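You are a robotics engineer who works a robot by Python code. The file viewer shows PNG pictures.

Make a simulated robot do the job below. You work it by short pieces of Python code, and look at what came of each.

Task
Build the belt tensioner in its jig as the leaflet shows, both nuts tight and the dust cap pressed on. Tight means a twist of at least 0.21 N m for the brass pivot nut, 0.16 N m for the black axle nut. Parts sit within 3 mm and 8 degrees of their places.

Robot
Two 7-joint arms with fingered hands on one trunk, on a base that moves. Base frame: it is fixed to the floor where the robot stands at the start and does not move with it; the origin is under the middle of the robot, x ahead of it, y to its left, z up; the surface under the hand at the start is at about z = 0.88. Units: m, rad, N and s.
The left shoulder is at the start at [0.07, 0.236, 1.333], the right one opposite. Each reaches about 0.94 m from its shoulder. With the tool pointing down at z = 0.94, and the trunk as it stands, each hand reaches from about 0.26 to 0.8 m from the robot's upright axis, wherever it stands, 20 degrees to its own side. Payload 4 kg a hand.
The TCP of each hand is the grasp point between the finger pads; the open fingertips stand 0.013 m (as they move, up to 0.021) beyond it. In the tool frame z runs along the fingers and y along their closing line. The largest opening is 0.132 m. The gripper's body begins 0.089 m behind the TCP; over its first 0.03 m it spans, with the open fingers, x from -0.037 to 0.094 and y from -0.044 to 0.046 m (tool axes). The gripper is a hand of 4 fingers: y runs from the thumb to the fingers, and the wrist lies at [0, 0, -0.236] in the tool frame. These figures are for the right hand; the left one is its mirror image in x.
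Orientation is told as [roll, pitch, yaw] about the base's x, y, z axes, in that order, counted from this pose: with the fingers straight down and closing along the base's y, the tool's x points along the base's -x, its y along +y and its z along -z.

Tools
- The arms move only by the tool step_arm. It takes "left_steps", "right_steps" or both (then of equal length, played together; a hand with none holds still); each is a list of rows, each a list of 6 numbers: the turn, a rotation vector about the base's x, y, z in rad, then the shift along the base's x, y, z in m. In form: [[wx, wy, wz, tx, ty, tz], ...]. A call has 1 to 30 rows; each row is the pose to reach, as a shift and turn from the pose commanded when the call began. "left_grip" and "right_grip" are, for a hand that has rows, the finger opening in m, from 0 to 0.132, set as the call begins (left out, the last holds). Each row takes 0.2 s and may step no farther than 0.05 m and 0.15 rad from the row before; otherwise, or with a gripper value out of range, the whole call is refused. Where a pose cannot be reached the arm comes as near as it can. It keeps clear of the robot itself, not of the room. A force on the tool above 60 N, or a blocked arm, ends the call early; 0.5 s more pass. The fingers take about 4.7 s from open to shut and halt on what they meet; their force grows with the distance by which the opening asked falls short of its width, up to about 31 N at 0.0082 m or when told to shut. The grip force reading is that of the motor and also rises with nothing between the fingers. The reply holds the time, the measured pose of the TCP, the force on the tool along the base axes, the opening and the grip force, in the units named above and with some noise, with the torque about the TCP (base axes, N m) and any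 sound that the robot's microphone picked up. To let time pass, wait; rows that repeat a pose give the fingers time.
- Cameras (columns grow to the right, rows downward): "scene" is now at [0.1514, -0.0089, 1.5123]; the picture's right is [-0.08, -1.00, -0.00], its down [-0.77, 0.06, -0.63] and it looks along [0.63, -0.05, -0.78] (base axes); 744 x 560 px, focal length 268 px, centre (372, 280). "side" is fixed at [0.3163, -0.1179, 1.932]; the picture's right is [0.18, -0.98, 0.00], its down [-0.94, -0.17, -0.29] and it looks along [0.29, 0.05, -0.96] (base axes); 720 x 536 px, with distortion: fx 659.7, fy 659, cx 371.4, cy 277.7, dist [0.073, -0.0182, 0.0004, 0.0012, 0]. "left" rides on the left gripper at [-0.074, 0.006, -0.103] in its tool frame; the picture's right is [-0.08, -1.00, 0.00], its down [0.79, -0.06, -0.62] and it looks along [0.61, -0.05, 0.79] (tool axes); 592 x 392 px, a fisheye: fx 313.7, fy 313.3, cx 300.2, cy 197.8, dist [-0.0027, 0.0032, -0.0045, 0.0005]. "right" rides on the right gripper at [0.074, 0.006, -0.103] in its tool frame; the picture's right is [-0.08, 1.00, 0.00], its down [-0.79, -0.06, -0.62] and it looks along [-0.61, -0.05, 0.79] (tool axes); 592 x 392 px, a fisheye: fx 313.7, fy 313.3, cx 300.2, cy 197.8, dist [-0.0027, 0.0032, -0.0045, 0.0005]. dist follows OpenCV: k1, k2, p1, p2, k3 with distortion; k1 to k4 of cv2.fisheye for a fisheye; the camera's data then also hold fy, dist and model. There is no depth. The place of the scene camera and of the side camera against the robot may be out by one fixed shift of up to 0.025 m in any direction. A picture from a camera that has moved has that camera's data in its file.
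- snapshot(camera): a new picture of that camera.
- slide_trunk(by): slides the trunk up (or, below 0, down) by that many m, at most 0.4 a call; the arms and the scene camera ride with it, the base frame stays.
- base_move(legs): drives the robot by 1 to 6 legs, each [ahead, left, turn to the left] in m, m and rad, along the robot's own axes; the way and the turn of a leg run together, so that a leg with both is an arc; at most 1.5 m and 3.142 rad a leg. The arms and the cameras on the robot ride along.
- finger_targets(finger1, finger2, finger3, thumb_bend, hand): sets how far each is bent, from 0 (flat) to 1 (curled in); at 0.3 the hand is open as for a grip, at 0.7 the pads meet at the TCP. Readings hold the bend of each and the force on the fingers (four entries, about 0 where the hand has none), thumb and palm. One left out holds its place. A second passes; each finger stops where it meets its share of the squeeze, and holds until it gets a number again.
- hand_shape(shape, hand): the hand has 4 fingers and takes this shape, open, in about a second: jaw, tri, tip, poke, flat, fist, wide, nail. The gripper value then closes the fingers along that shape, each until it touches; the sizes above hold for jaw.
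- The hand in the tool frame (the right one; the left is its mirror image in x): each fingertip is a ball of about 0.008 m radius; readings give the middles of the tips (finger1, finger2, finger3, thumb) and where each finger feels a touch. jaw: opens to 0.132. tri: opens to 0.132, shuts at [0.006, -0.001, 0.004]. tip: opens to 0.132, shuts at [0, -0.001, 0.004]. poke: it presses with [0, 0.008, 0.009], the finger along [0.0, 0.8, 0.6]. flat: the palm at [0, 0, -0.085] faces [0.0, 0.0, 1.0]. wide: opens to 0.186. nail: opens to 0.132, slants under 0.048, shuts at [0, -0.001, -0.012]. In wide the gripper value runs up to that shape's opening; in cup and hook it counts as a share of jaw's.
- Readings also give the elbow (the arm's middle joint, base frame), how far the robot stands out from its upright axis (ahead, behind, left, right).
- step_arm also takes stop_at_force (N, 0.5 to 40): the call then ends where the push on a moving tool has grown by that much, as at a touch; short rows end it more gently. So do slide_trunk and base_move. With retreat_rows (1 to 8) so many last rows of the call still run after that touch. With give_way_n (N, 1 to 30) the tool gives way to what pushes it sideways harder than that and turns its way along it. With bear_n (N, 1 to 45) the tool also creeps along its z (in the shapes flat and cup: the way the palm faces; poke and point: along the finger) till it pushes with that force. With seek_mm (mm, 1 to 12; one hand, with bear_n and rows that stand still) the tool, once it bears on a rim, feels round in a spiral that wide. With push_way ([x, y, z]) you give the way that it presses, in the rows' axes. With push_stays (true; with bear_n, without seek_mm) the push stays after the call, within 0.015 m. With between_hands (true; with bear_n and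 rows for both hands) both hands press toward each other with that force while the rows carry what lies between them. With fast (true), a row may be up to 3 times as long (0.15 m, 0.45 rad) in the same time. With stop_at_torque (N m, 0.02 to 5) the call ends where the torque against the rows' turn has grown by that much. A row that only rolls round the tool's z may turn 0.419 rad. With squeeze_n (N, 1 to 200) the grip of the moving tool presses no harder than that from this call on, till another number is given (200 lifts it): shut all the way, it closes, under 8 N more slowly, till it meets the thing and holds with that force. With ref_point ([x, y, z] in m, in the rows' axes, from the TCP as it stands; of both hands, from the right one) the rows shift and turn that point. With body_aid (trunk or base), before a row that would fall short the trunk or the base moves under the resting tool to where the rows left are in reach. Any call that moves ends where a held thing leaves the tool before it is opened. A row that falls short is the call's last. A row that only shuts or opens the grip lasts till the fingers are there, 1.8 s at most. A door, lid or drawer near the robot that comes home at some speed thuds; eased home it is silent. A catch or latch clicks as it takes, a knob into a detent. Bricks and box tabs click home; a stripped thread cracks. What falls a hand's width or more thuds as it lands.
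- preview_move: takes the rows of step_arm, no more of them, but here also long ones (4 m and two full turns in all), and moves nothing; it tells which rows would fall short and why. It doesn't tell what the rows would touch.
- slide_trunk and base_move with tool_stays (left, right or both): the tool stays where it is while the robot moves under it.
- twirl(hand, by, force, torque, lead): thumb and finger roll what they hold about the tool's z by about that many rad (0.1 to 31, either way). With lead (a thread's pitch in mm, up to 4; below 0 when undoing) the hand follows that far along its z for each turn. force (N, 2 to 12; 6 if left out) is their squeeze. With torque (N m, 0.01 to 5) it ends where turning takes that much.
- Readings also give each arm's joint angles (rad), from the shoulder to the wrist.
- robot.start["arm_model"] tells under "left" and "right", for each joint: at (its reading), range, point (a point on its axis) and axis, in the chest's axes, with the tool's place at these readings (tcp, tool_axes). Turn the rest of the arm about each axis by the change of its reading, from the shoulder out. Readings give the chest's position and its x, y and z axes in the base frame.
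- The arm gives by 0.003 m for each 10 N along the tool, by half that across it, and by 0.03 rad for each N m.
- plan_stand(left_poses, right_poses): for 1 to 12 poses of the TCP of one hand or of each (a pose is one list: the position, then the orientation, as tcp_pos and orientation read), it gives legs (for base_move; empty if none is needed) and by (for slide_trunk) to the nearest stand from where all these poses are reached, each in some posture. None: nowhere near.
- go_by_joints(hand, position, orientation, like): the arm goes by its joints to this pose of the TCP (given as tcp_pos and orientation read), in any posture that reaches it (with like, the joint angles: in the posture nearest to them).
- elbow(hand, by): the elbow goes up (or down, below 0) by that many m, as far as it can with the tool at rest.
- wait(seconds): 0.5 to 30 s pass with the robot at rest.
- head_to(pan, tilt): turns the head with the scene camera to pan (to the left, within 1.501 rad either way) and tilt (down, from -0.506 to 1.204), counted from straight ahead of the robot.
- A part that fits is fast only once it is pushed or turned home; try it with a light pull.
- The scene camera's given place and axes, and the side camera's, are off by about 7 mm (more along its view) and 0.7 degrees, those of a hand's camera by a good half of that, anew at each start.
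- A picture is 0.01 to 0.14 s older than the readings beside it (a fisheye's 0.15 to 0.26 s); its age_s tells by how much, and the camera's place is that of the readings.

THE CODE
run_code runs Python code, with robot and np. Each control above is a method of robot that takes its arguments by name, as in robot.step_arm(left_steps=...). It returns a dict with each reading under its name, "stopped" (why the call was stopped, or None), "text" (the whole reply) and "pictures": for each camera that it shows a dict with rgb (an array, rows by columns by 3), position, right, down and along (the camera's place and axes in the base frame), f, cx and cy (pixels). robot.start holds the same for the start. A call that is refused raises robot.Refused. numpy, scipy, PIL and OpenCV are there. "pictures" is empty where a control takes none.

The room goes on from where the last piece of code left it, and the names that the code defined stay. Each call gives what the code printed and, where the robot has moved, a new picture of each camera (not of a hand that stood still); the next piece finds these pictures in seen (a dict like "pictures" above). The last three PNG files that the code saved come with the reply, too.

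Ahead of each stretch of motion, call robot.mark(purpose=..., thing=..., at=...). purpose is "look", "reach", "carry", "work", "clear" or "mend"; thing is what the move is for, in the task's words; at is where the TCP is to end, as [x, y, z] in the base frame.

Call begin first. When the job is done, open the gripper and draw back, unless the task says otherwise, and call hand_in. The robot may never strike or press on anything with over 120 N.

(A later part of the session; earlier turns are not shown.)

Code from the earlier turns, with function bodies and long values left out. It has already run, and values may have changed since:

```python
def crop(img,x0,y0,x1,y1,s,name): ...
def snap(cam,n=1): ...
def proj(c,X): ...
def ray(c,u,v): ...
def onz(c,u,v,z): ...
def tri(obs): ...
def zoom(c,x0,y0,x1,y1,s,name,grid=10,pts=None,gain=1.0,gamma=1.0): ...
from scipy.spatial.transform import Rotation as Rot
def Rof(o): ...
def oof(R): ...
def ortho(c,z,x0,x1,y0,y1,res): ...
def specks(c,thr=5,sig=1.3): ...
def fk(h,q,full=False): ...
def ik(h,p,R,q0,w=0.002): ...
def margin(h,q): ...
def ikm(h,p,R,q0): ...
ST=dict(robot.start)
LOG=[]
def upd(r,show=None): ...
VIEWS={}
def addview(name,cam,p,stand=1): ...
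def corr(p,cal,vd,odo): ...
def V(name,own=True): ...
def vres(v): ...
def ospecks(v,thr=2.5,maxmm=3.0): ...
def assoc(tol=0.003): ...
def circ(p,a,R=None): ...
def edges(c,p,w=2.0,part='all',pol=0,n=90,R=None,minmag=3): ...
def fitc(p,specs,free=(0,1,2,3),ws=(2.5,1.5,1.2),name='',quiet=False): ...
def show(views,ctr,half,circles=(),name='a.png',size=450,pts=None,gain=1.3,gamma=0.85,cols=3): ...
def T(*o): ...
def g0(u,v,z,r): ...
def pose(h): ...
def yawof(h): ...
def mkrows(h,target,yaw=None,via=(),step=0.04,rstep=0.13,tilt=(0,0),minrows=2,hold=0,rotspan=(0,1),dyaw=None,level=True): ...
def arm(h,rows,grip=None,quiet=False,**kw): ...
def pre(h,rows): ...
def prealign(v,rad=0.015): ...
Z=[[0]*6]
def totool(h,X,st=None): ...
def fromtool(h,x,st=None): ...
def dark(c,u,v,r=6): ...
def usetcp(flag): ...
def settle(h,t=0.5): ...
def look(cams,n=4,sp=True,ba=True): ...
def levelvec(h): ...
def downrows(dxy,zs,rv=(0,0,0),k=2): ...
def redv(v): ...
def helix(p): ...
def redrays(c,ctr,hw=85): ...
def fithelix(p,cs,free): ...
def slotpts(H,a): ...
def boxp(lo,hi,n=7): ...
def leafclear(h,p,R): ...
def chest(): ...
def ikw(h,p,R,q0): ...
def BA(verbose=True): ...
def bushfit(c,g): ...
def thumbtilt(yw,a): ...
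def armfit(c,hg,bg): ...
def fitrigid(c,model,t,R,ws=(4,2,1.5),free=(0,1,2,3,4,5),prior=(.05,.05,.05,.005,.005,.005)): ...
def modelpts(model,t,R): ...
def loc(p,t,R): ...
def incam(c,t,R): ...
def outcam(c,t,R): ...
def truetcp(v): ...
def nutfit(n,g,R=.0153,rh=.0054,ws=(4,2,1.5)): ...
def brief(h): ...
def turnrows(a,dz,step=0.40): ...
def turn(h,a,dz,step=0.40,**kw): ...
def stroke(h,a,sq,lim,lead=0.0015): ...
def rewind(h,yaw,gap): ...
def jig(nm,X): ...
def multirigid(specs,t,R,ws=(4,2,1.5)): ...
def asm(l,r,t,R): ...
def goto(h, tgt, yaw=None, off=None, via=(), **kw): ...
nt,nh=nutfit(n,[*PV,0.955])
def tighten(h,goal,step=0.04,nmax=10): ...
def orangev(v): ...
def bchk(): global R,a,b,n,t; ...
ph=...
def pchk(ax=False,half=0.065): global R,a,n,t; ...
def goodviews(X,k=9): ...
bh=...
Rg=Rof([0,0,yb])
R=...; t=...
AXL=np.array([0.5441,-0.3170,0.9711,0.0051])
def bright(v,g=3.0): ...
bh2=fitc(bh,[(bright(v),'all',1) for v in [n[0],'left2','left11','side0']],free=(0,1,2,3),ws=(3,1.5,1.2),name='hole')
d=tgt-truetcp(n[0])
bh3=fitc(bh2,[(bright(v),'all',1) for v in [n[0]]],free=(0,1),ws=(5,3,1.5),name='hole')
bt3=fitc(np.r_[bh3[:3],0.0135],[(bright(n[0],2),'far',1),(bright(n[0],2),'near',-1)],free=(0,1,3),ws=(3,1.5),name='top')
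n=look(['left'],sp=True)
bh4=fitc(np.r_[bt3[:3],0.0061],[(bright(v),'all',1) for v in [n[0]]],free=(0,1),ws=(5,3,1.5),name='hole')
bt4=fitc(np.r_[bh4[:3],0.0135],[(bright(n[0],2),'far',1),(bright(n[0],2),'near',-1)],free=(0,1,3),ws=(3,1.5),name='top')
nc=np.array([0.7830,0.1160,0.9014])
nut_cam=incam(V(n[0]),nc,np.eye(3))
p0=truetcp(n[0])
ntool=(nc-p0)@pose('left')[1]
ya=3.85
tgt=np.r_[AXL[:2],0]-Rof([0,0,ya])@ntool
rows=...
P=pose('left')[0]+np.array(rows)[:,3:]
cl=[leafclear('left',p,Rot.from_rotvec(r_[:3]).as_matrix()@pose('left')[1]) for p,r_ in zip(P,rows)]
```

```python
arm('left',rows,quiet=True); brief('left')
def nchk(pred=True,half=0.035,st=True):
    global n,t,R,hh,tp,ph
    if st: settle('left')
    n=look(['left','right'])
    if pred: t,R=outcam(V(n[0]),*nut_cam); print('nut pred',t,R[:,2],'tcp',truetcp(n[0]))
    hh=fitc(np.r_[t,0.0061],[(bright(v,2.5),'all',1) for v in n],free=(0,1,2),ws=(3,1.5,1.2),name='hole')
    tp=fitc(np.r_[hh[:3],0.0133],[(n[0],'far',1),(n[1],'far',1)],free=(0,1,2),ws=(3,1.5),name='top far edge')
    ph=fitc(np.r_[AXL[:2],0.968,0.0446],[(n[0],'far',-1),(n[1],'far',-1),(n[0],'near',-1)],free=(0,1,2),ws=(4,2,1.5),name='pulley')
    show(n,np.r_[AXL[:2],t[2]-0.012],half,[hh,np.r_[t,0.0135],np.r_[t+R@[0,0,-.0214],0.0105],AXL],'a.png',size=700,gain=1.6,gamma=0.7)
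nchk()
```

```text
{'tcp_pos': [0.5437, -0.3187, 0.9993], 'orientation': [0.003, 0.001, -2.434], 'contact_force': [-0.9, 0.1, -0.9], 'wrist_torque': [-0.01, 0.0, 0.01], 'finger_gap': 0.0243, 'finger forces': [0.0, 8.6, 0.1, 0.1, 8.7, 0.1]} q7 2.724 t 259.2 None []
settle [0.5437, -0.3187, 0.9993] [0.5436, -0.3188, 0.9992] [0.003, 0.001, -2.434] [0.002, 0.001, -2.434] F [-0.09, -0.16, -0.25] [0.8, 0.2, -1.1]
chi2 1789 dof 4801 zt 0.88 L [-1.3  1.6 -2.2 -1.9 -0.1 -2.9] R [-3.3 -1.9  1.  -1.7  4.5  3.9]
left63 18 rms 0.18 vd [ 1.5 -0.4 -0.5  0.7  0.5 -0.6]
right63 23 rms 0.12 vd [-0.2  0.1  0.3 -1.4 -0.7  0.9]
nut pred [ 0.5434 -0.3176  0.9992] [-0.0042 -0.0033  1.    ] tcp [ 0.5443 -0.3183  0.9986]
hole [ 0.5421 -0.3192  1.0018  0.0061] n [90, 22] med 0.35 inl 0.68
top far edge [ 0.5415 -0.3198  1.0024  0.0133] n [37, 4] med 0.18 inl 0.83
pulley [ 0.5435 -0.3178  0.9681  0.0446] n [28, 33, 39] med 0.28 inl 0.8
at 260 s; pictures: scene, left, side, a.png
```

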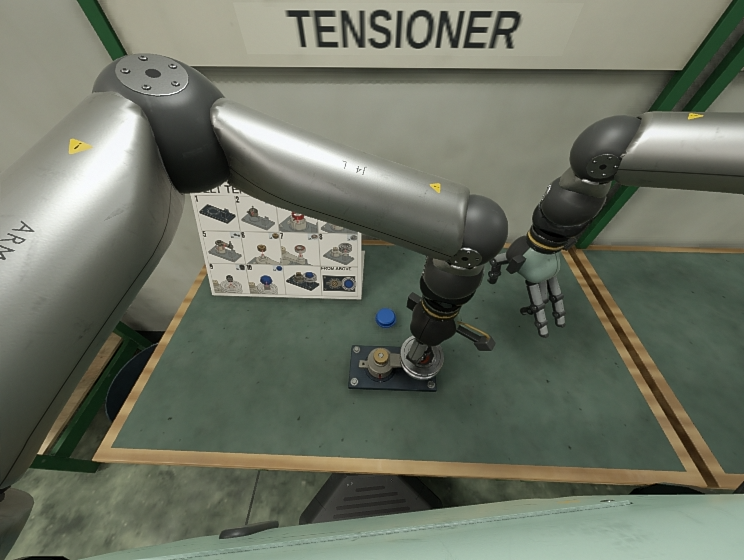

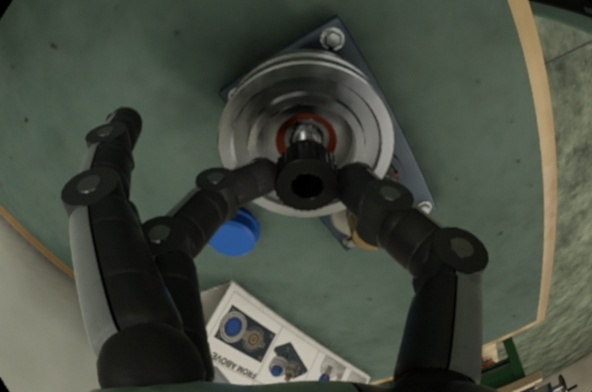

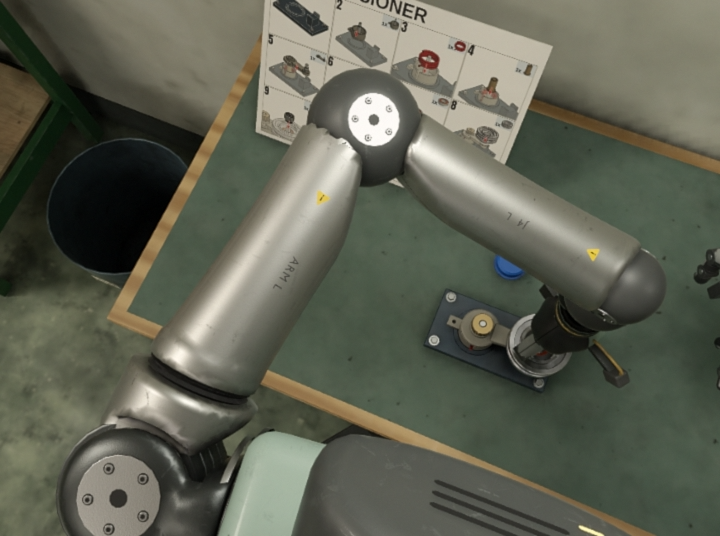

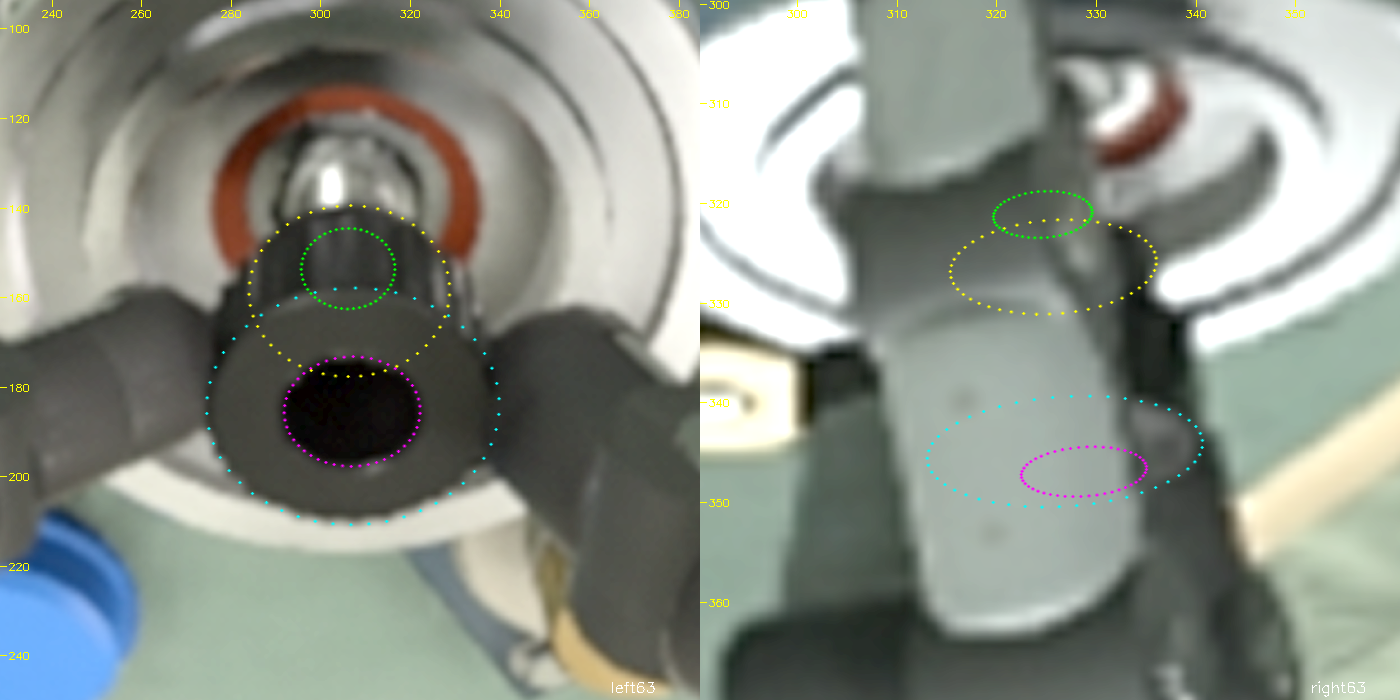

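```python
o=orangev(n[0])
h1=fitc(np.r_[AXL[:2],0.9600,0.0155],[(o,'near',-1)],free=(0,1),name='pulley hole')
h2=fitc(np.r_[AXL[:2],0.9558,0.012],[(o,'near',1)],free=(0,1),name='seal inner')
ax=(h1[:2]+h2[:2]+AXL[:2])/3
d=ax-(t+R@[0,0,-.0214])[:2]; print(ax,d)
if np.abs(d).max()<0.002:
    arm('left',downrows(d,[0.0015,0.004,0.006,0.0075,0.009,0.0105,0.012,0.0135,0.015,0.0165,0.018,0.0195],rv=(-0.002,0.002,0),k=1),stop_at_force=3,quiet=True); brief('left')
    nchk()
```

```text
pulley hole [ 0.5433 -0.3178  0.96    0.0155] n [44] med 0.26 inl 0.84
seal inner [ 0.5437 -0.317   0.9558  0.012 ] n [45] med 0.16 inl 0.98
[ 0.5437 -0.3173] [0.0002 0.0003]
{'tcp_pos': [0.5444, -0.3171, 0.984], 'orientation': [0.002, 0.001, -2.434], 'contact_force': [-1.5, 0.5, 0.9], 'wrist_torque': [0.0, 0.0, -0.03], 'finger_gap': 0.0242, 'finger forces': [0.1, 8.9, 0.1, 0.0, 10.1, 0.1]} q7 2.716 t 262.5 stopped in row 11 (left hand): the force on the tool changed by as much as was asked; the commanded pose now lies on the row's line, as far along as the tool got []
settle [0.5444, -0.3171, 0.984] [0.5448, -0.3172, 0.9842] [0.002, 0.001, -2.434] [0.002, 0.001, -2.434] F [-1.84, 0.28, 0.65] [-2.5, 0.3, -0.5]
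chi2 1831 dof 4879 zt 0.88 L [-1.4  1.7 -2.2 -1.9 -0.2 -2.9] R [-3.3 -1.9  1.  -1.7  4.5  3.9]
left64 13 rms 0.2 vd [ 1.3 -0.1 -0.9  0.   0.2  0. ]
right64 25 rms 0.13 vd [-0.   0.2  0.3 -1.3 -0.7  0.8]
nut pred [ 0.544  -0.3164  0.9848] [-0.0039 -0.0032  1.    ] tcp [ 0.5448 -0.317   0.9842]
hole [ 0.5424 -0.3185  0.9883  0.0061] n [87, 35] med 0.33 inl 0.63
top far edge [ 0.5413 -0.3194  0.9891  0.0133] n [38, 17] med 0.22 inl 0.73
pulley [ 0.5436 -0.3176  0.9681  0.0446] n [28, 31, 37] med 0.15 inl 0.85
at 263 s; pictures: scene, left, side, a.png
```

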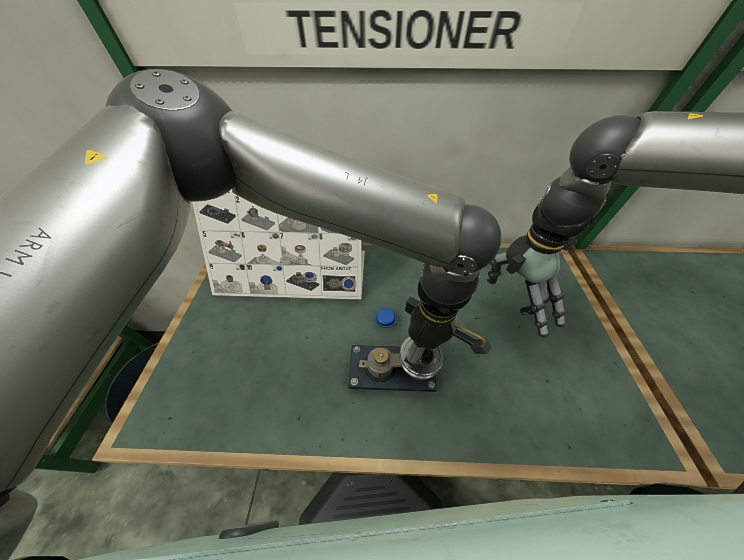

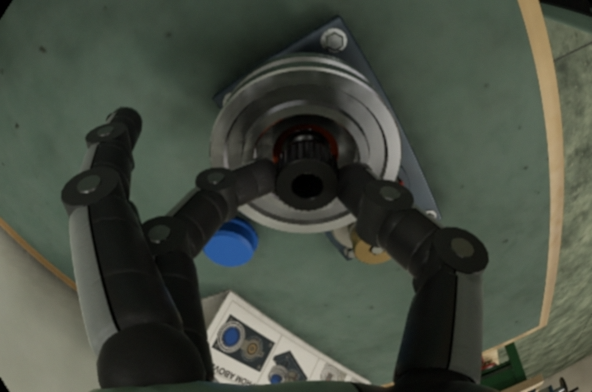

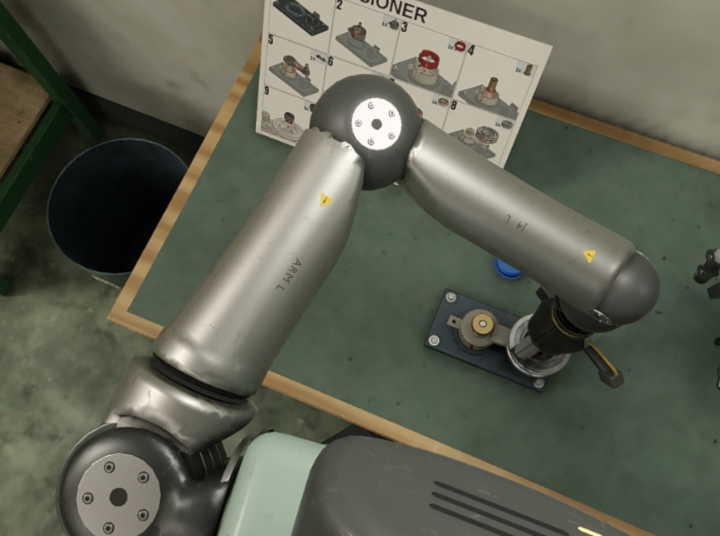

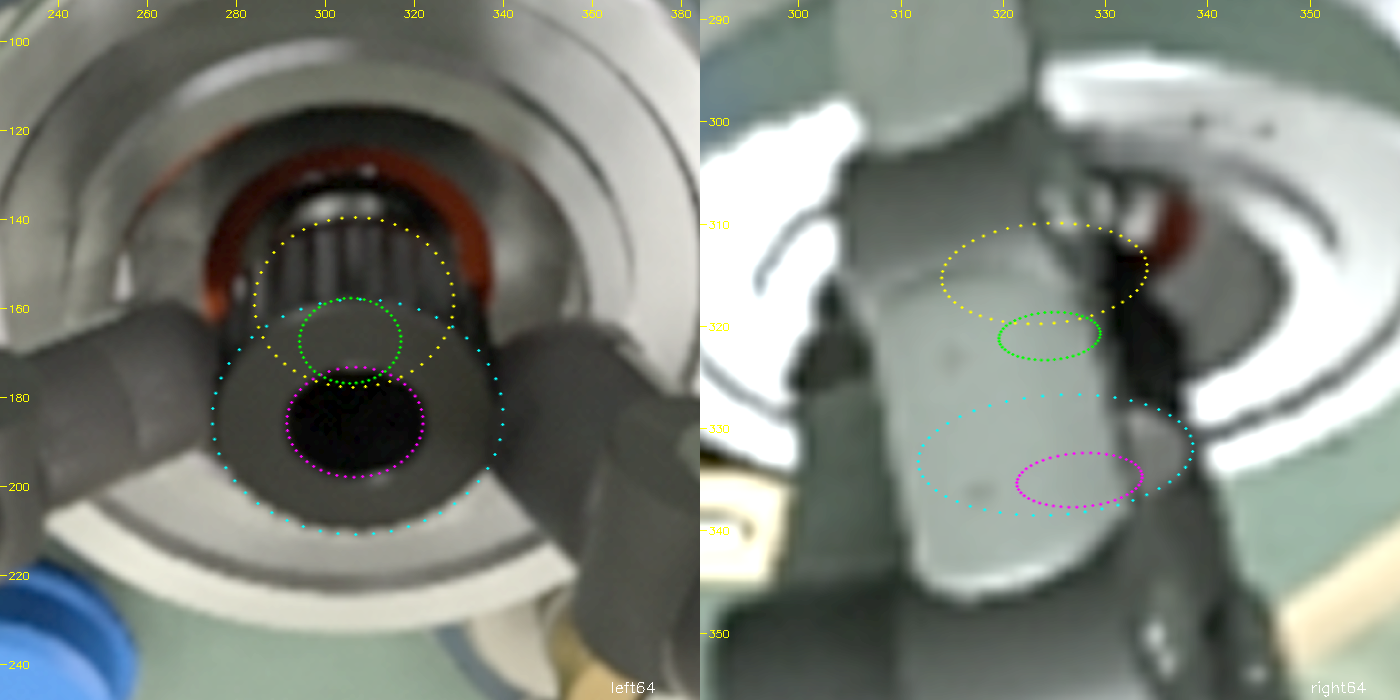

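```python
for L in LOG:
    if 'left_tcp_pos' in L and L.get('left_shape')=='tip' and abs(L['left_tcp_pos'][1]+0.233)<0.01:
        print(L['time_s'],L['left_tcp_pos'],L['left_orientation'],L['left_contact_force'],L['left_wrist_torque'],L['left_finger_gap'],L['left_gripper_force'],L['left_joint angles'][1],L['left_joint angles'][6],(L['stopped'] or '')[:60])
print(ST['left_joint angles'],ST['left_elbow']); print([l for l in ST['text'].split('\n') if 'allow' in l])
print([(j['range']) for j in robot.start['arm_model']['left']['joints']] if 'joints' in robot.start['arm_model']['left'] else robot.start['arm_model']['left'].keys())
pre('left',turnrows(-4.7,-0.002));
```

```text
107.4 [0.5618, -0.2334, 0.9815] [-0.001, 0.004, 1.401] [0.4, 0.3, -1.5] [0.03, -0.01, -0.05] 0.0276 9.7 0.033 0.244 
107.9 [0.5617, -0.2336, 0.9805] [-0.001, 0.004, 1.401] [0.0, 0.7, -1.1] [0.01, -0.01, 0.02] 0.0276 9.5 0.03 0.246 
111.2 [0.5608, -0.2307, 0.9654] [-0.001, 0.006, 1.401] [0.2, -0.5, -2.0] [0.01, -0.04, 0.0] 0.027 10.2 0.03 0.236 
112.7 [0.561, -0.2318, 0.9632] [-0.001, 0.004, 1.401] [-0.6, -1.9, -0.4] [-0.03, 0.05, -0.01] 0.0271 10.3 0.03 0.232 stopped in row 5 (left hand): the force on the tool changed 
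112.9 [0.561, -0.2318, 0.9632] [-0.001, 0.004, 1.401] [0.2, -1.4, 0.2] [0.0, -0.01, 0.01] 0.0271 10.4 0.03 0.232 
129.6 [0.5616, -0.2334, 0.9624] [0.006, 0.0, -1.742] [-0.4, 0.6, 0.2] [0.03, 0.04, -0.01] 0.036 0.0 -0.049 -2.841 
132.1 [0.5617, -0.2339, 0.9616] [0.003, -0.004, 2.06] [-0.6, 0.4, -0.1] [-0.02, -0.02, 0.0] 0.0361 0.1 0.026 0.876 
133.4 [0.5617, -0.2337, 0.9612] [0.005, -0.003, 2.057] [-0.4, -0.1, 0.2] [-0.02, 0.01, 0.0] 0.0262 7.3 0.028 0.869 
135.7 [0.5612, -0.2326, 0.9588] [0.009, 0.003, -1.545] [0.6, 2.7, 2.0] [0.0, -0.03, 0.03] 0.0266 8.5 -0.159 -2.56 
137.2 [0.5608, -0.2335, 0.9587] [0.007, 0.0, -1.54] [-0.2, 0.7, -0.2] [0.03, -0.01, -0.02] 0.0384 0.0 -0.157 -2.555 
139.7 [0.5615, -0.2337, 0.9607] [0.0, -0.001, 2.203] [-0.8, 0.5, -0.1] [-0.01, -0.01, 0.01] 0.0388 0.0 0.028 1.021 
141.2 [0.56, -0.234, 0.9597] [0.001, -0.002, 2.197] [-0.4, -0.1, -0.7] [-0.02, 0.02, -0.02] 0.0291 8.1 0.028 1.014 
143.3 [0.5615, -0.2332, 0.9589] [0.012, 0.001, -0.945] [0.1, -0.4, 0.6] [-0.01, -0.03, 0.04] 0.0292 8.1 -0.141 -1.974 
144.8 [0.5615, -0.233, 0.959] [0.011, 0.001, -0.937] [-0.3, -0.5, 0.9] [0.01, 0.01, 0.0] 0.0381 0.0 -0.14 -1.97 
146.9 [0.5612, -0.2332, 0.9589] [0.008, -0.004, 2.2] [-0.1, 0.4, 0.6] [0.02, 0.01, -0.02] 0.0379 0.1 0.038 0.998 
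148.2 [0.5625, -0.2341, 0.9583] [0.009, -0.004, 2.197] [0.1, -1.3, 0.6] [-0.02, -0.02, 0.03] 0.0292 8.0 0.04 0.995 
150.3 [0.5622, -0.2338, 0.9578] [0.007, 0.003, -0.95] [-0.5, 0.2, 1.2] [0.0, 0.03, 0.03] 0.0283 8.3 -0.136 -1.986 
151.8 [0.5615, -0.2333, 0.9574] [0.006, 0.003, -0.945] [0.3, 0.1, -0.7] [0.02, 0.02, -0.01] 0.0377 0.0 -0.136 -1.981 
153.9 [0.563, -0.2346, 0.9575] [0.009, -0.001, 2.207] [0.3, 0.5, -0.1] [0.01, -0.02, 0.01] 0.0378 0.0 0.038 1.005 
155.2 [0.5631, -0.2348, 0.9571] [0.008, 0.001, 2.203] [0.7, 0.0, -0.6] [-0.01, 0.02, 0.02] 0.0277 7.7 0.038 1.002 
157.4 [0.5602, -0.2325, 0.9568] [0.004, 0.0, -0.939] [-1.7, 1.3, 0.4] [0.05, -0.03, 0.04] 0.0277 7.8 -0.134 -1.976 
158.9 [0.5614, -0.2329, 0.9569] [0.005, 0.001, -0.94] [0.0, 0.7, -0.3] [-0.01, 0.01, 0.01] 0.038 0.0 -0.136 -1.977 
161.0 [0.5628, -0.2335, 0.9578] [0.008, -0.006, 2.205] [-0.7, 0.3, 0.8] [0.0, -0.03, 0.0] 0.038 0.1 0.04 0.997 
162.3 [0.5611, -0.2333, 0.9571] [0.008, -0.007, 2.199] [-0.6, 0.0, 0.6] [0.02, 0.03, -0.02] 0.0273 8.3 0.04 0.995 
164.4 [0.5616, -0.2336, 0.9569] [0.009, 0.002, -0.941] [-0.7, 0.1, 0.0] [0.04, -0.03, 0.0] 0.0273 8.2 -0.134 -1.979 
165.9 [0.5618, -0.2336, 0.9572] [0.008, 0.005, -0.935] [0.5, 0.0, 0.6] [0.02, -0.02, 0.04] 0.0373 0.0 -0.133 -1.977 
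168.1 [0.5613, -0.234, 0.9564] [0.008, -0.002, 2.197] [-0.2, 0.1, -1.1] [0.02, -0.05, -0.01] 0.0373 0.1 0.04 0.99 
169.4 [0.5609, -0.2347, 0.9552] [0.008, -0.003, 2.195] [0.1, -1.3, -0.6] [-0.02, 0.01, 0.01] 0.0278 7.7 0.038 0.988 
171.5 [0.5611, -0.234, 0.9554] [0.009, 0.004, -0.946] [-0.1, 2.9, -0.8] [0.04, -0.01, 0.04] 0.0263 7.9 -0.136 -1.986 
173.0 [0.5612, -0.2349, 0.9559] [0.008, 0.003, -0.942] [-0.4, 0.4, 0.5] [0.02, 0.01, -0.01] 0.0366 0.1 -0.134 -1.983 
175.1 [0.5605, -0.234, 0.955] [0.005, -0.004, 2.203] [-0.3, 0.2, -0.9] [0.01, -0.02, -0.02] 0.0366 0.1 0.038 0.998 
176.4 [0.5605, -0.2343, 0.9549] [0.005, -0.005, 2.197] [1.0, 0.8, 0.3] [-0.02, -0.01, -0.03] 0.0274 7.6 0.038 0.993 
178.7 [0.5615, -0.2291, 0.958] [0.008, 0.01, -0.882] [-1.2, 6.6, 3.9] [0.02, 0.04, 0.07] 0.02 8.5 -0.12 -1.929 stopped in row 8 (left hand): the torque grew by the amount 
181.1 [0.5613, -0.2266, 0.9597] [0.014, 0.013, -0.888] [0.4, 0.0, 0.4] [0.01, -0.01, 0.01] 0.0528 0.0 -0.117 -1.936 
194.4 [0.5606, -0.2327, 0.9552] [-0.006, -0.001, 1.746] [0.8, -0.1, 0.8] [0.01, 0.0, -0.01] 0.0463 0.1 0.023 0.571 
194.9 [0.5603, -0.233, 0.9549] [-0.006, -0.003, 1.746] [0.0, 0.6, -0.1] [0.0, 0.01, 0.0] 0.0463 0.0 0.021 0.569 
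196.8 [0.561, -0.2331, 0.9528] [-0.006, -0.003, 1.746] [-1.2, -0.3, 0.2] [-0.01, 0.09, 0.05] 0.0276 27.7 0.021 0.562 
200.3 [0.5607, -0.2329, 0.9526] [0.008, 0.002, 1.595] [-2.7, 0.3, 0.0] [-0.01, 0.04, 0.16] 0.0277 27.8 0.024 0.405 stopped in row 9 (left hand): the torque grew by the amount 
201.0 [0.5606, -0.233, 0.9524] [0.001, 0.0, 1.558] [-0.8, -0.1, 1.3] [0.0, 0.03, 0.23] 0.0277 27.7 0.021 0.374 
201.6 [0.5606, -0.2329, 0.9526] [0.008, -0.002, 1.523] [-0.9, -0.3, -0.8] [-0.02, 0.04, 0.25] 0.0277 28.2 0.021 0.335 
202.2 [0.5605, -0.2328, 0.9525] [0.004, -0.001, 1.479] [-0.2, -2.5, 2.5] [-0.02, 0.01, 0.29] 0.0277 28.4 0.019 0.293 
202.7 [0.5605, -0.2328, 0.9524] [0.002, -0.003, 1.479] [-1.5, -2.4, 0.9] [-0.01, 0.04, 0.25] 0.0277 28.0 0.021 0.293 
203.5 [0.5605, -0.2329, 0.9526] [0.002, -0.002, 1.42] [-1.1, -1.4, -0.2] [0.0, 0.09, 0.35] 0.0277 27.9 0.016 0.241 
[1.791, -0.197, -1.869, 1.723, -1.201, 0.157, 2.714] [0.5984, -0.0544, 1.3947]
[]
dict_keys(['at', 'range', 'point', 'axis', 'slides', 'tcp', 'tool_axes'])
12 rows: every row is in reach
left fingertips at the last pose, as now bent (base frame): [[0.618, -0.283, 0.978], [0.559, -0.305, 0.977], [0.596, -0.241, 0.983], [0.529, -0.331, 0.979]]
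at 263 s; pictures: scene, side
```

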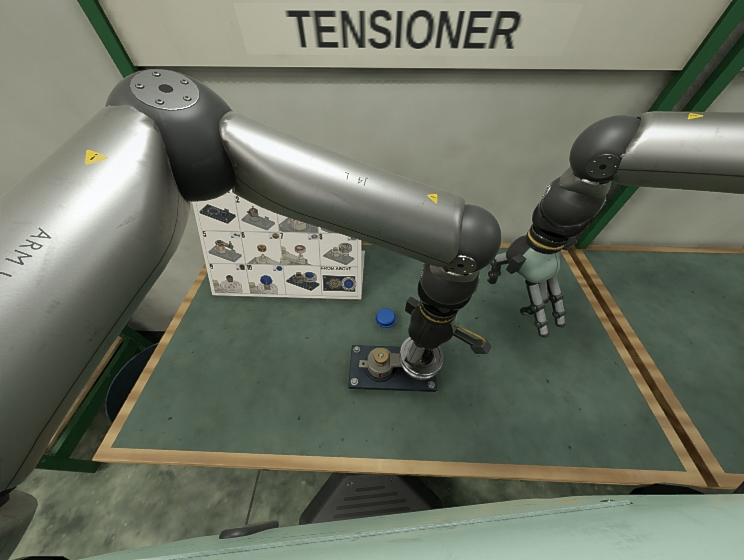

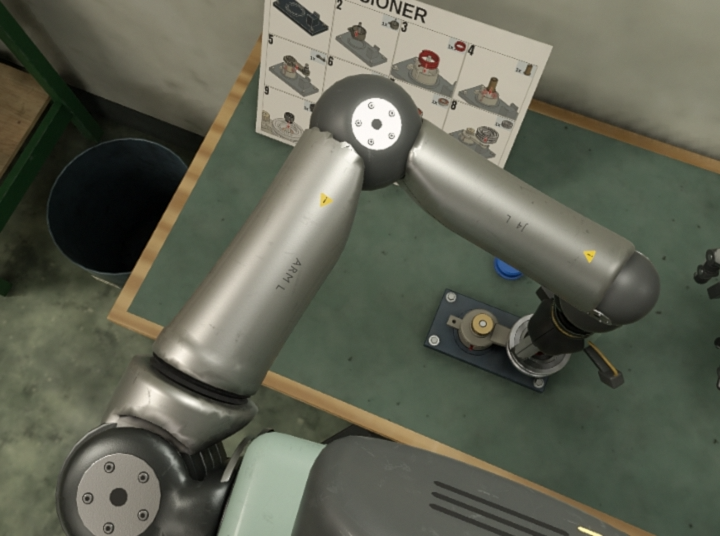

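```python
robot.mark(purpose='work',thing='black axle nut',at=[0.544,-0.317,0.982])
def axrows(a,dz,o,corr=(0,0,0),step=0.36):
    # turn by a about the upright axis through TCP+o; corr is a shift made in the first two rows
    n_=int(np.ceil(abs(a)/step-1e-9)); o=np.r_[o[:2],0]; rows=[]
    for i in range(n_):
        u=(i+1)/n_; s=o-Rot.from_rotvec([0,0,a*u]).apply(o)+np.array(corr)*min(1,(i+1)/2)+[0,0,dz*u]
        rows.append([0,0,a*u,*s])
    return rows
o=pose('left')[1]@ntool
rows=axrows(-4.0,-0.0009,o,corr=(-0.0005,-0.0003,-0.0007))
try:
    arm('left',rows,stop_at_torque=0.1,quiet=True); brief('left')
    def nchk(pred=True,half=0.035,st=True):
        global n,t,R,hh,tp,ph
        if st: settle('left')
        n=look(['left','right'])
        if pred: t,R=outcam(V(n[0]),*nut_cam); print('nut pred',t,R[:,2])
        print('tcp',truetcp(n[0]))
        hh=fitc(np.r_[t,0.0061],[(bright(v,2.5),'all',1) for v in n],free=(0,1,2),ws=(3,1.5,1.2),name='hole')
        ph=fitc(np.r_[AXL[:2],0.968,0.0446],[(n[0],'far',-1),(n[1],'far',-1),(n[0],'near',-1)],free=(0,1,2),ws=(4,2,1.5),name='pulley')
        show(n,np.r_[AXL[:2],t[2]-0.012],half,[hh,np.r_[hh[:3],0.0135],ph],'a.png',size=700,gain=1.6,gamma=0.7)
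    nchk()
except robot.Refused as e: print(e)
```

```text
{'tcp_pos': [0.5426, -0.3166, 0.982], 'orientation': [0.001, 0.007, -0.15], 'contact_force': [-1.0, -1.7, 1.0], 'wrist_torque': [0.02, 0.0, 0.01], 'finger_gap': 0.0247, 'finger forces': [0.1, 9.0, 0.0, 0.0, 9.9, 0.0]} q7 -1.168 t 265.8 None []
settle [0.5426, -0.3166, 0.982] [0.5425, -0.3165, 0.9819] [0.001, 0.007, -0.15] [0.002, 0.005, -0.148] F [-0.19, -1.56, 1.16] [-0.6, -2.2, 0.8]
chi2 1861 dof 4957 zt 0.88 L [-1.4  1.7 -2.2 -1.9 -0.2 -3. ] R [-3.3 -1.8  0.9 -1.7  4.5  3.9]
left65 13 rms 0.13 vd [ 0.9  0.1 -0.2  0.5  0.5  0.9]
right65 26 rms 0.1 vd [ 0.3 -0.2  0.1 -1.5 -0.8  0.9]
nut pred [ 0.5431 -0.3171  0.9833] [ 0.0079 -0.0031  1.    ]
tcp [ 0.543  -0.316   0.9828]
hole [ 0.5434 -0.3169  0.9843  0.0061] n [69, 55] med 0.29 inl 0.69
pulley [ 0.5438 -0.3172  0.968   0.0446] n [2, 30, 39] med 0.19 inl 0.83
at 266 s; pictures: scene, left, side, a.png
```

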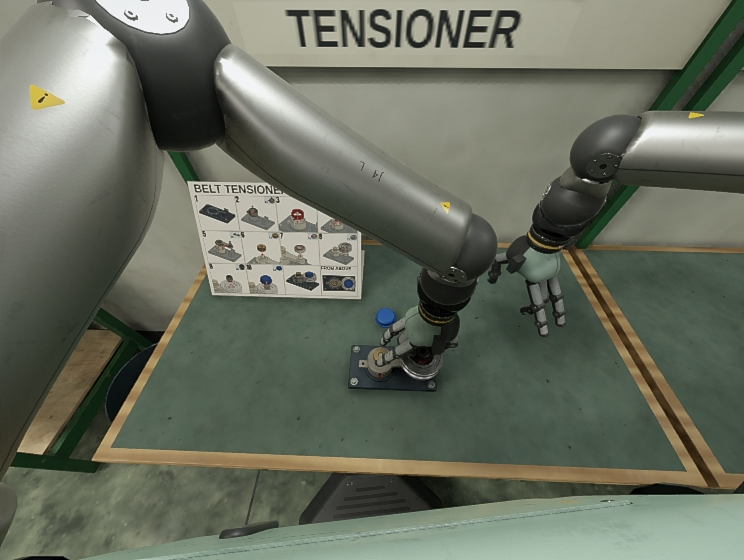

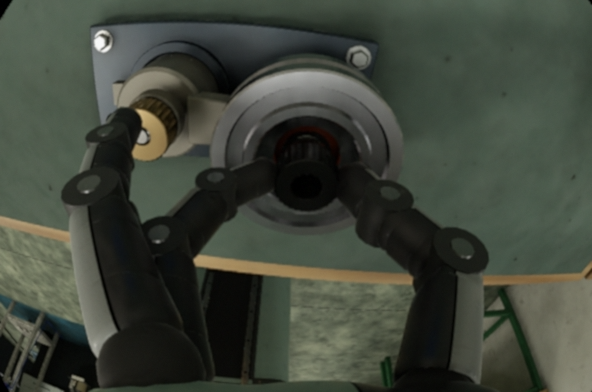

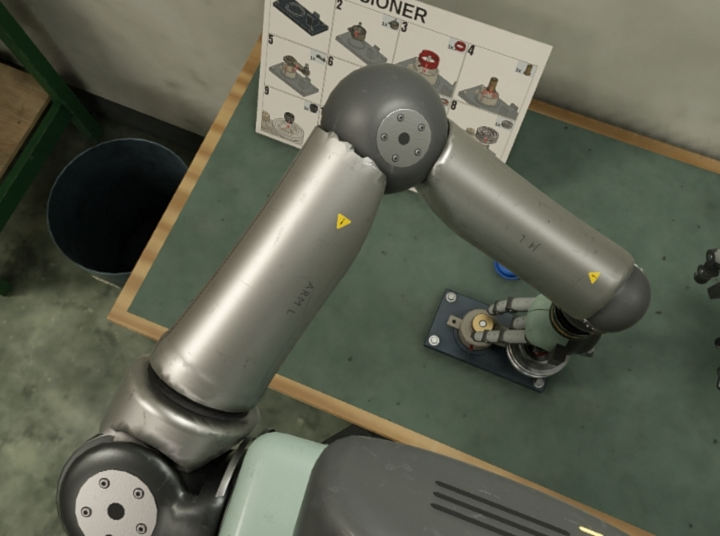

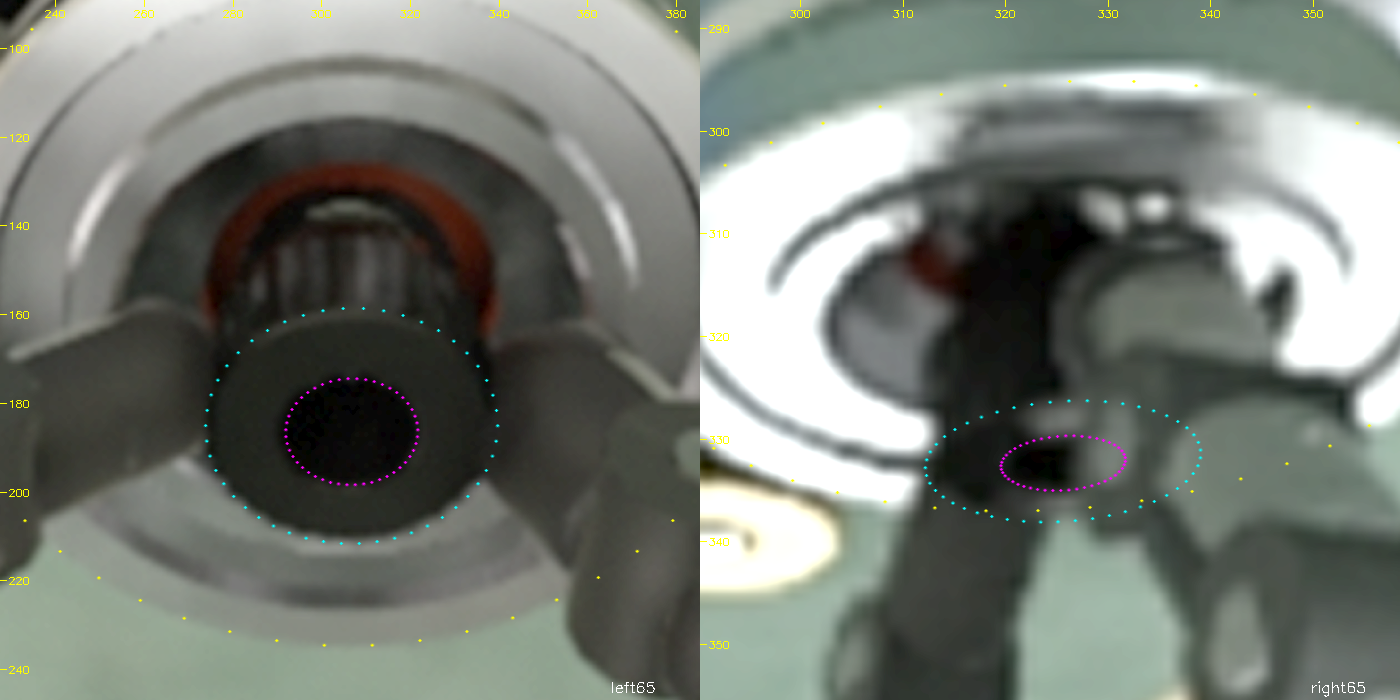

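```python
c0=np.array([0.608,0.0109])
r1=fitc([*c0,0.9104,0.0245],[('left53','all',0)],free=(2,3),ws=(2,1.5),name='ring inner')
r2=fitc([*c0,0.9104,0.0285],[('left53','all',0)],free=(2,3),ws=(2,1.5),name='ring outer')
r3=fitc([*c0,0.9104,0.0372],[('left53','all',1)],free=(2,3),ws=(2,1.5),name='rim inner')
show(['left53','left6','right20','left8'],np.r_[c0,0.905],0.05,[np.r_[c0,0.9104,0.0239],np.r_[c0,0.9104,0.028],np.r_[c0,0.9104,0.0372],np.r_[c0,0.9104,0.0446]],'a.png',size=700,cols=2)
```

```text
ring inner [0.608  0.0109 0.9105 0.0236] n [70] med 0.2 inl 0.87
ring outer [0.608  0.0109 0.9119 0.0285] n [65] med 0.21 inl 0.94
rim inner [0.608  0.0109 0.9116 0.0374] n [71] med 0.15 inl 0.9
at 266 s; pictures: a.png
```

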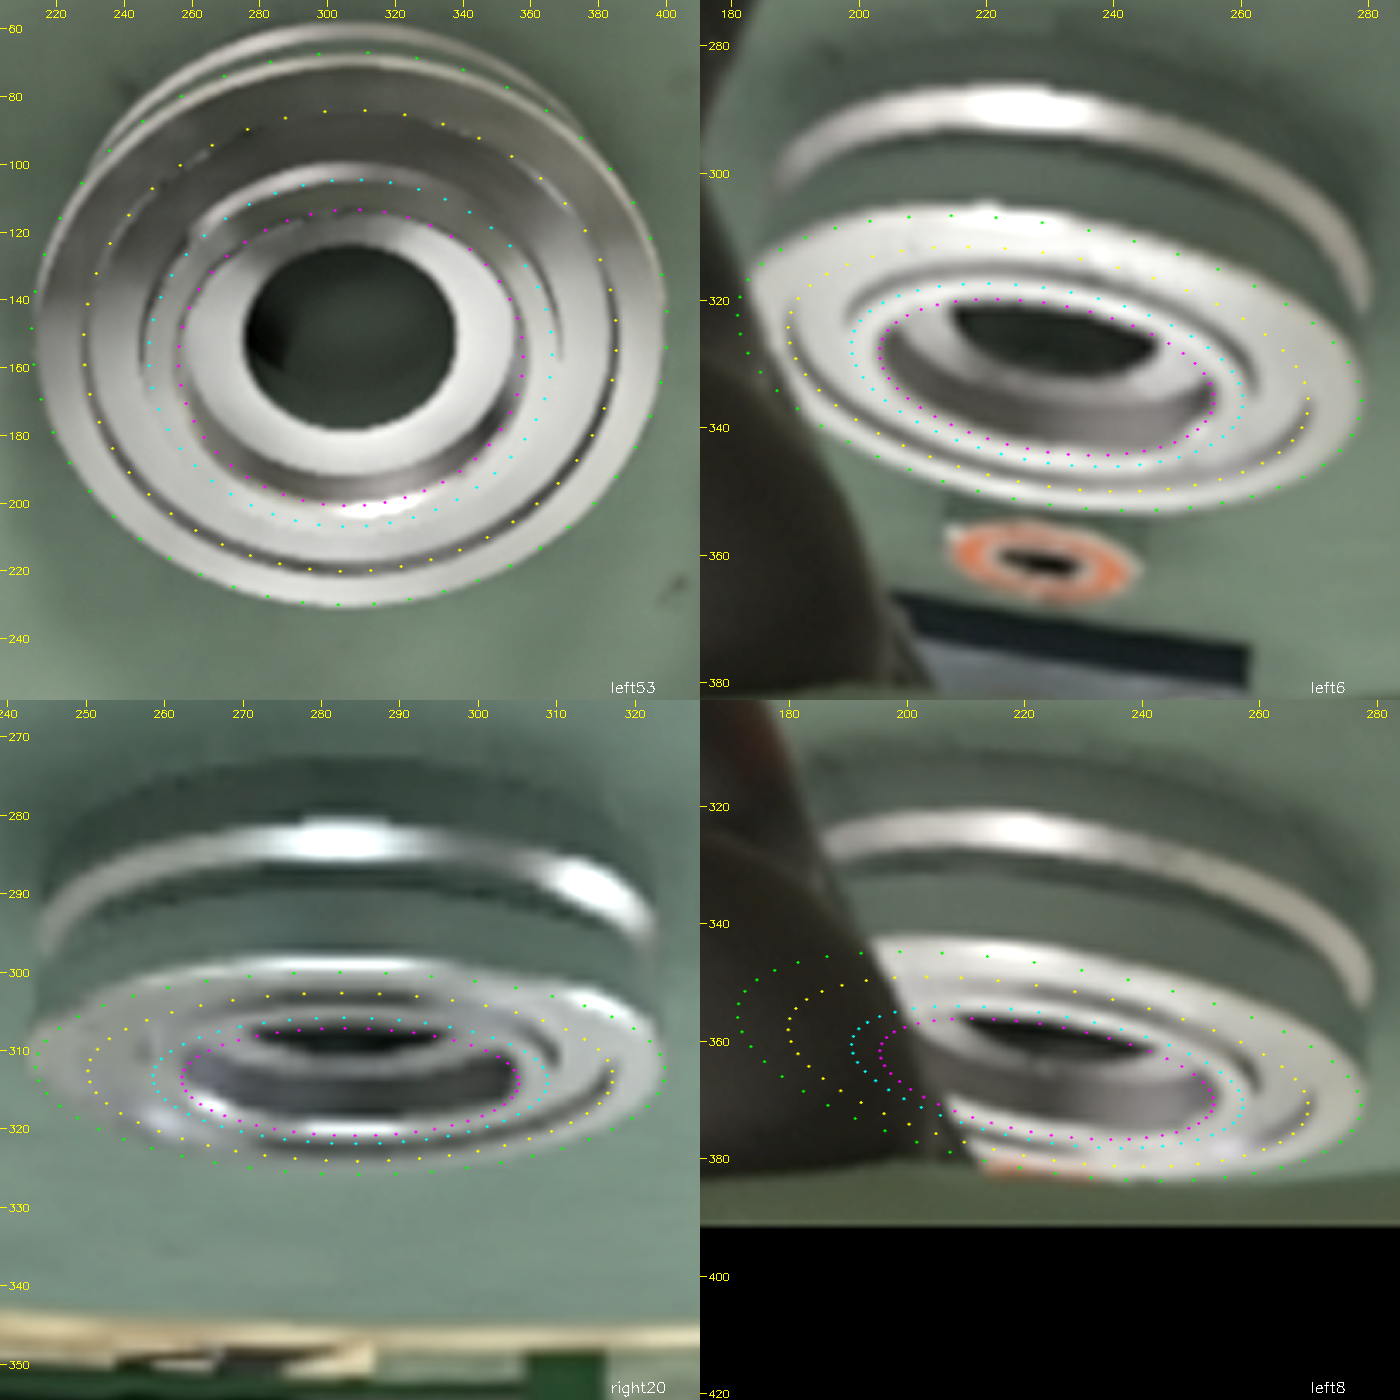

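```python
AXC=np.array([0.5438,-0.3172]); TURNED=[4.0]
def nuth(v,z0):
    o=orangev(v)
    h1=fitc(np.r_[AXC,0.9600,0.0155],[(o,'near',-1)],free=(0,1),quiet=True)
    p1=fitc(np.r_[AXC,0.968,0.0446],[(v,'near',-1),(v,'far',0)],free=(0,1),ws=(3,2,1.5),quiet=True)
    hh=fitc(np.r_[AXC,z0,0.0061],[(bright(v,3),'all',1)],free=(0,1),ws=(4,2,1.5),quiet=True)
    c=V(v)['position']; d=hh[:3]-c; out=[]
    for a in (AXC,h1[:2],p1[:2]):
        s=((a-c[:2])@d[:2])/(d[:2]@d[:2]); out.append(c+s*d)
    print(v,'pulley hole',h1[:2],'rim',p1[:2],'nut top z',[round(x[2],4) for x in out],'xy',out[0][:2],'tcp',truetcp(v),'in tool',(out[0]-truetcp(v))@Rof(VIEWS[v]['st']['left_orientation']))
    return out[0]
def rew(p,yaw=3.92,z=0.9835,gap=0.035):
    arm('left',Z,grip=gap,quiet=True)
    a=(yaw-yawof('left'))%(2*np.pi); tg=np.r_[AXC,z]-Rof([0,0,yaw])@[0,-0.0008,0]; d=tg-p
    k=int(np.ceil(a/0.39)); arm('left',[[0,0,a*(i+1)/k,*(d*min(1,(i+1)/3))] for i in range(k)],quiet=True); brief('left')
def grip_look(sq,z0):
    global n,nt
    arm('left',Z*2,grip=0.0,squeeze_n=sq,quiet=True); brief('left'); print(ST['left_touch'])
    n=look(['left','right']); nt=nuth(n[0],z0)
def strk(a,lim=0.1,step=0.36,lead=0.0015):
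    global n,nt
    o=np.r_[AXC,0]-truetcp(n[0])
    arm('left',axrows(-a,-lead*a/6.283,o,step=step),stop_at_torque=lim,quiet=True); brief('left')
nuth('left64',0.9848); nuth('left65',0.9838)
rew(truetcp('left65')+[0,0.0002,-0.0003]); grip_look(10,0.9838)
if np.linalg.norm(ST['left_contact_force'])<4 and abs(((nt-truetcp(n[0]))@pose('left')[1])[0])<0.002:
    strk(3.45); TURNED.append(3.45)
    if not ST['stopped']:
        arm('left',Z,grip=0.035,quiet=True); n=look(['left','right']); nt=nuth(n[0],nt[2]-0.0008)
show(n,np.r_[AXC,0.972],0.035,[np.r_[nt,0.0061],np.r_[nt,0.0135]],'a.png',size=700,gain=1.6,gamma=0.7)
```

```text
left64 pulley hole [ 0.5434 -0.3175] rim [ 0.5436 -0.3175] nut top z [np.float64(0.9856), np.float64(0.9863), np.float64(0.9862)] xy [ 0.5439 -0.3173] tcp [ 0.5448 -0.317   0.9842] in tool [-0.0009 -0.0004 -0.0014]
left65 pulley hole [ 0.544  -0.3173] rim [ 0.5438 -0.3172] nut top z [np.float64(0.9849), np.float64(0.9851), np.float64(0.9848)] xy [ 0.5438 -0.3169] tcp [ 0.543  -0.316   0.9828] in tool [-0.0009 -0.0008 -0.002 ]
{'tcp_pos': [0.5448, -0.3186, 0.9842], 'orientation': [-0.001, 0.004, -2.36], 'contact_force': [0.3, -0.3, 0.0], 'wrist_torque': [0.0, 0.02, -0.02], 'finger_gap': 0.0364, 'finger forces': [0.1, 0.0, 0.0, 0.0, 0.1, 0.1]} q7 2.763 t 270.6 None []
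{'tcp_pos': [0.5446, -0.3183, 0.9839], 'orientation': [0.0, 0.006, -2.364], 'contact_force': [-0.4, 0.3, -0.3], 'wrist_torque': [-0.02, -0.05, 0.01], 'finger_gap': 0.024, 'finger forces': [0.0, 8.4, 0.0, 0.0, 8.6, 0.1]} q7 2.759 t 272.2 None []
[None, [-0.0003, 0.0114, 0.0056], None, [-0.0011, -0.0164, 0.0035]]
chi2 1904 dof 5035 zt 0.88 L [-1.4  1.7 -2.2 -1.9 -0.1 -2.9] R [-3.3 -1.8  0.9 -1.6  4.5  3.8]
left66 15 rms 0.2 vd [ 0.7  0.6 -0.2  0.9  0.4 -0.3]
right66 23 rms 0.13 vd [ 0.1  0.3  0.2 -1.4 -0.7  0.8]
left66 pulley hole [ 0.5423 -0.3176] rim [ 0.5425 -0.3176] nut top z [np.float64(0.9836), np.float64(0.9854), np.float64(0.9851)] xy [ 0.543  -0.3166] tcp [ 0.5455 -0.3179  0.9836] in tool [-0.0008 -0.0027 -0.    ]
{'tcp_pos': [0.5411, -0.3139, 0.9824], 'orientation': [0.007, 0.002, 0.467], 'contact_force': [-1.4, 1.9, -0.1], 'wrist_torque': [-0.02, 0.02, 0.04], 'finger_gap': 0.0243, 'finger forces': [0.0, 9.6, 0.1, 0.1, 8.1, 0.1]} q7 -0.545 t 274.7 None []
chi2 1940 dof 5109 zt 0.88 L [-1.4  1.7 -2.2 -1.9 -0.1 -2.9] R [-3.3 -1.8  0.9 -1.6  4.5  3.9]
left67 11 rms 0.19 vd [-0.6  0.6 -0.2  0.4 -1.3  0.2]
right67 26 rms 0.11 vd [ 0.1  0.3  0.2 -1.2 -0.7  0.8]
left67 pulley hole [ 0.5438 -0.3167] rim [ 0.5436 -0.3168] nut top z [np.float64(0.9834), np.float64(0.9838), np.float64(0.9835)] xy [ 0.5434 -0.3166] tcp [ 0.5418 -0.3155  0.9823] in tool [-0.001  -0.0017 -0.0011]
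at 276 s; pictures: scene, left, side, a.png
```

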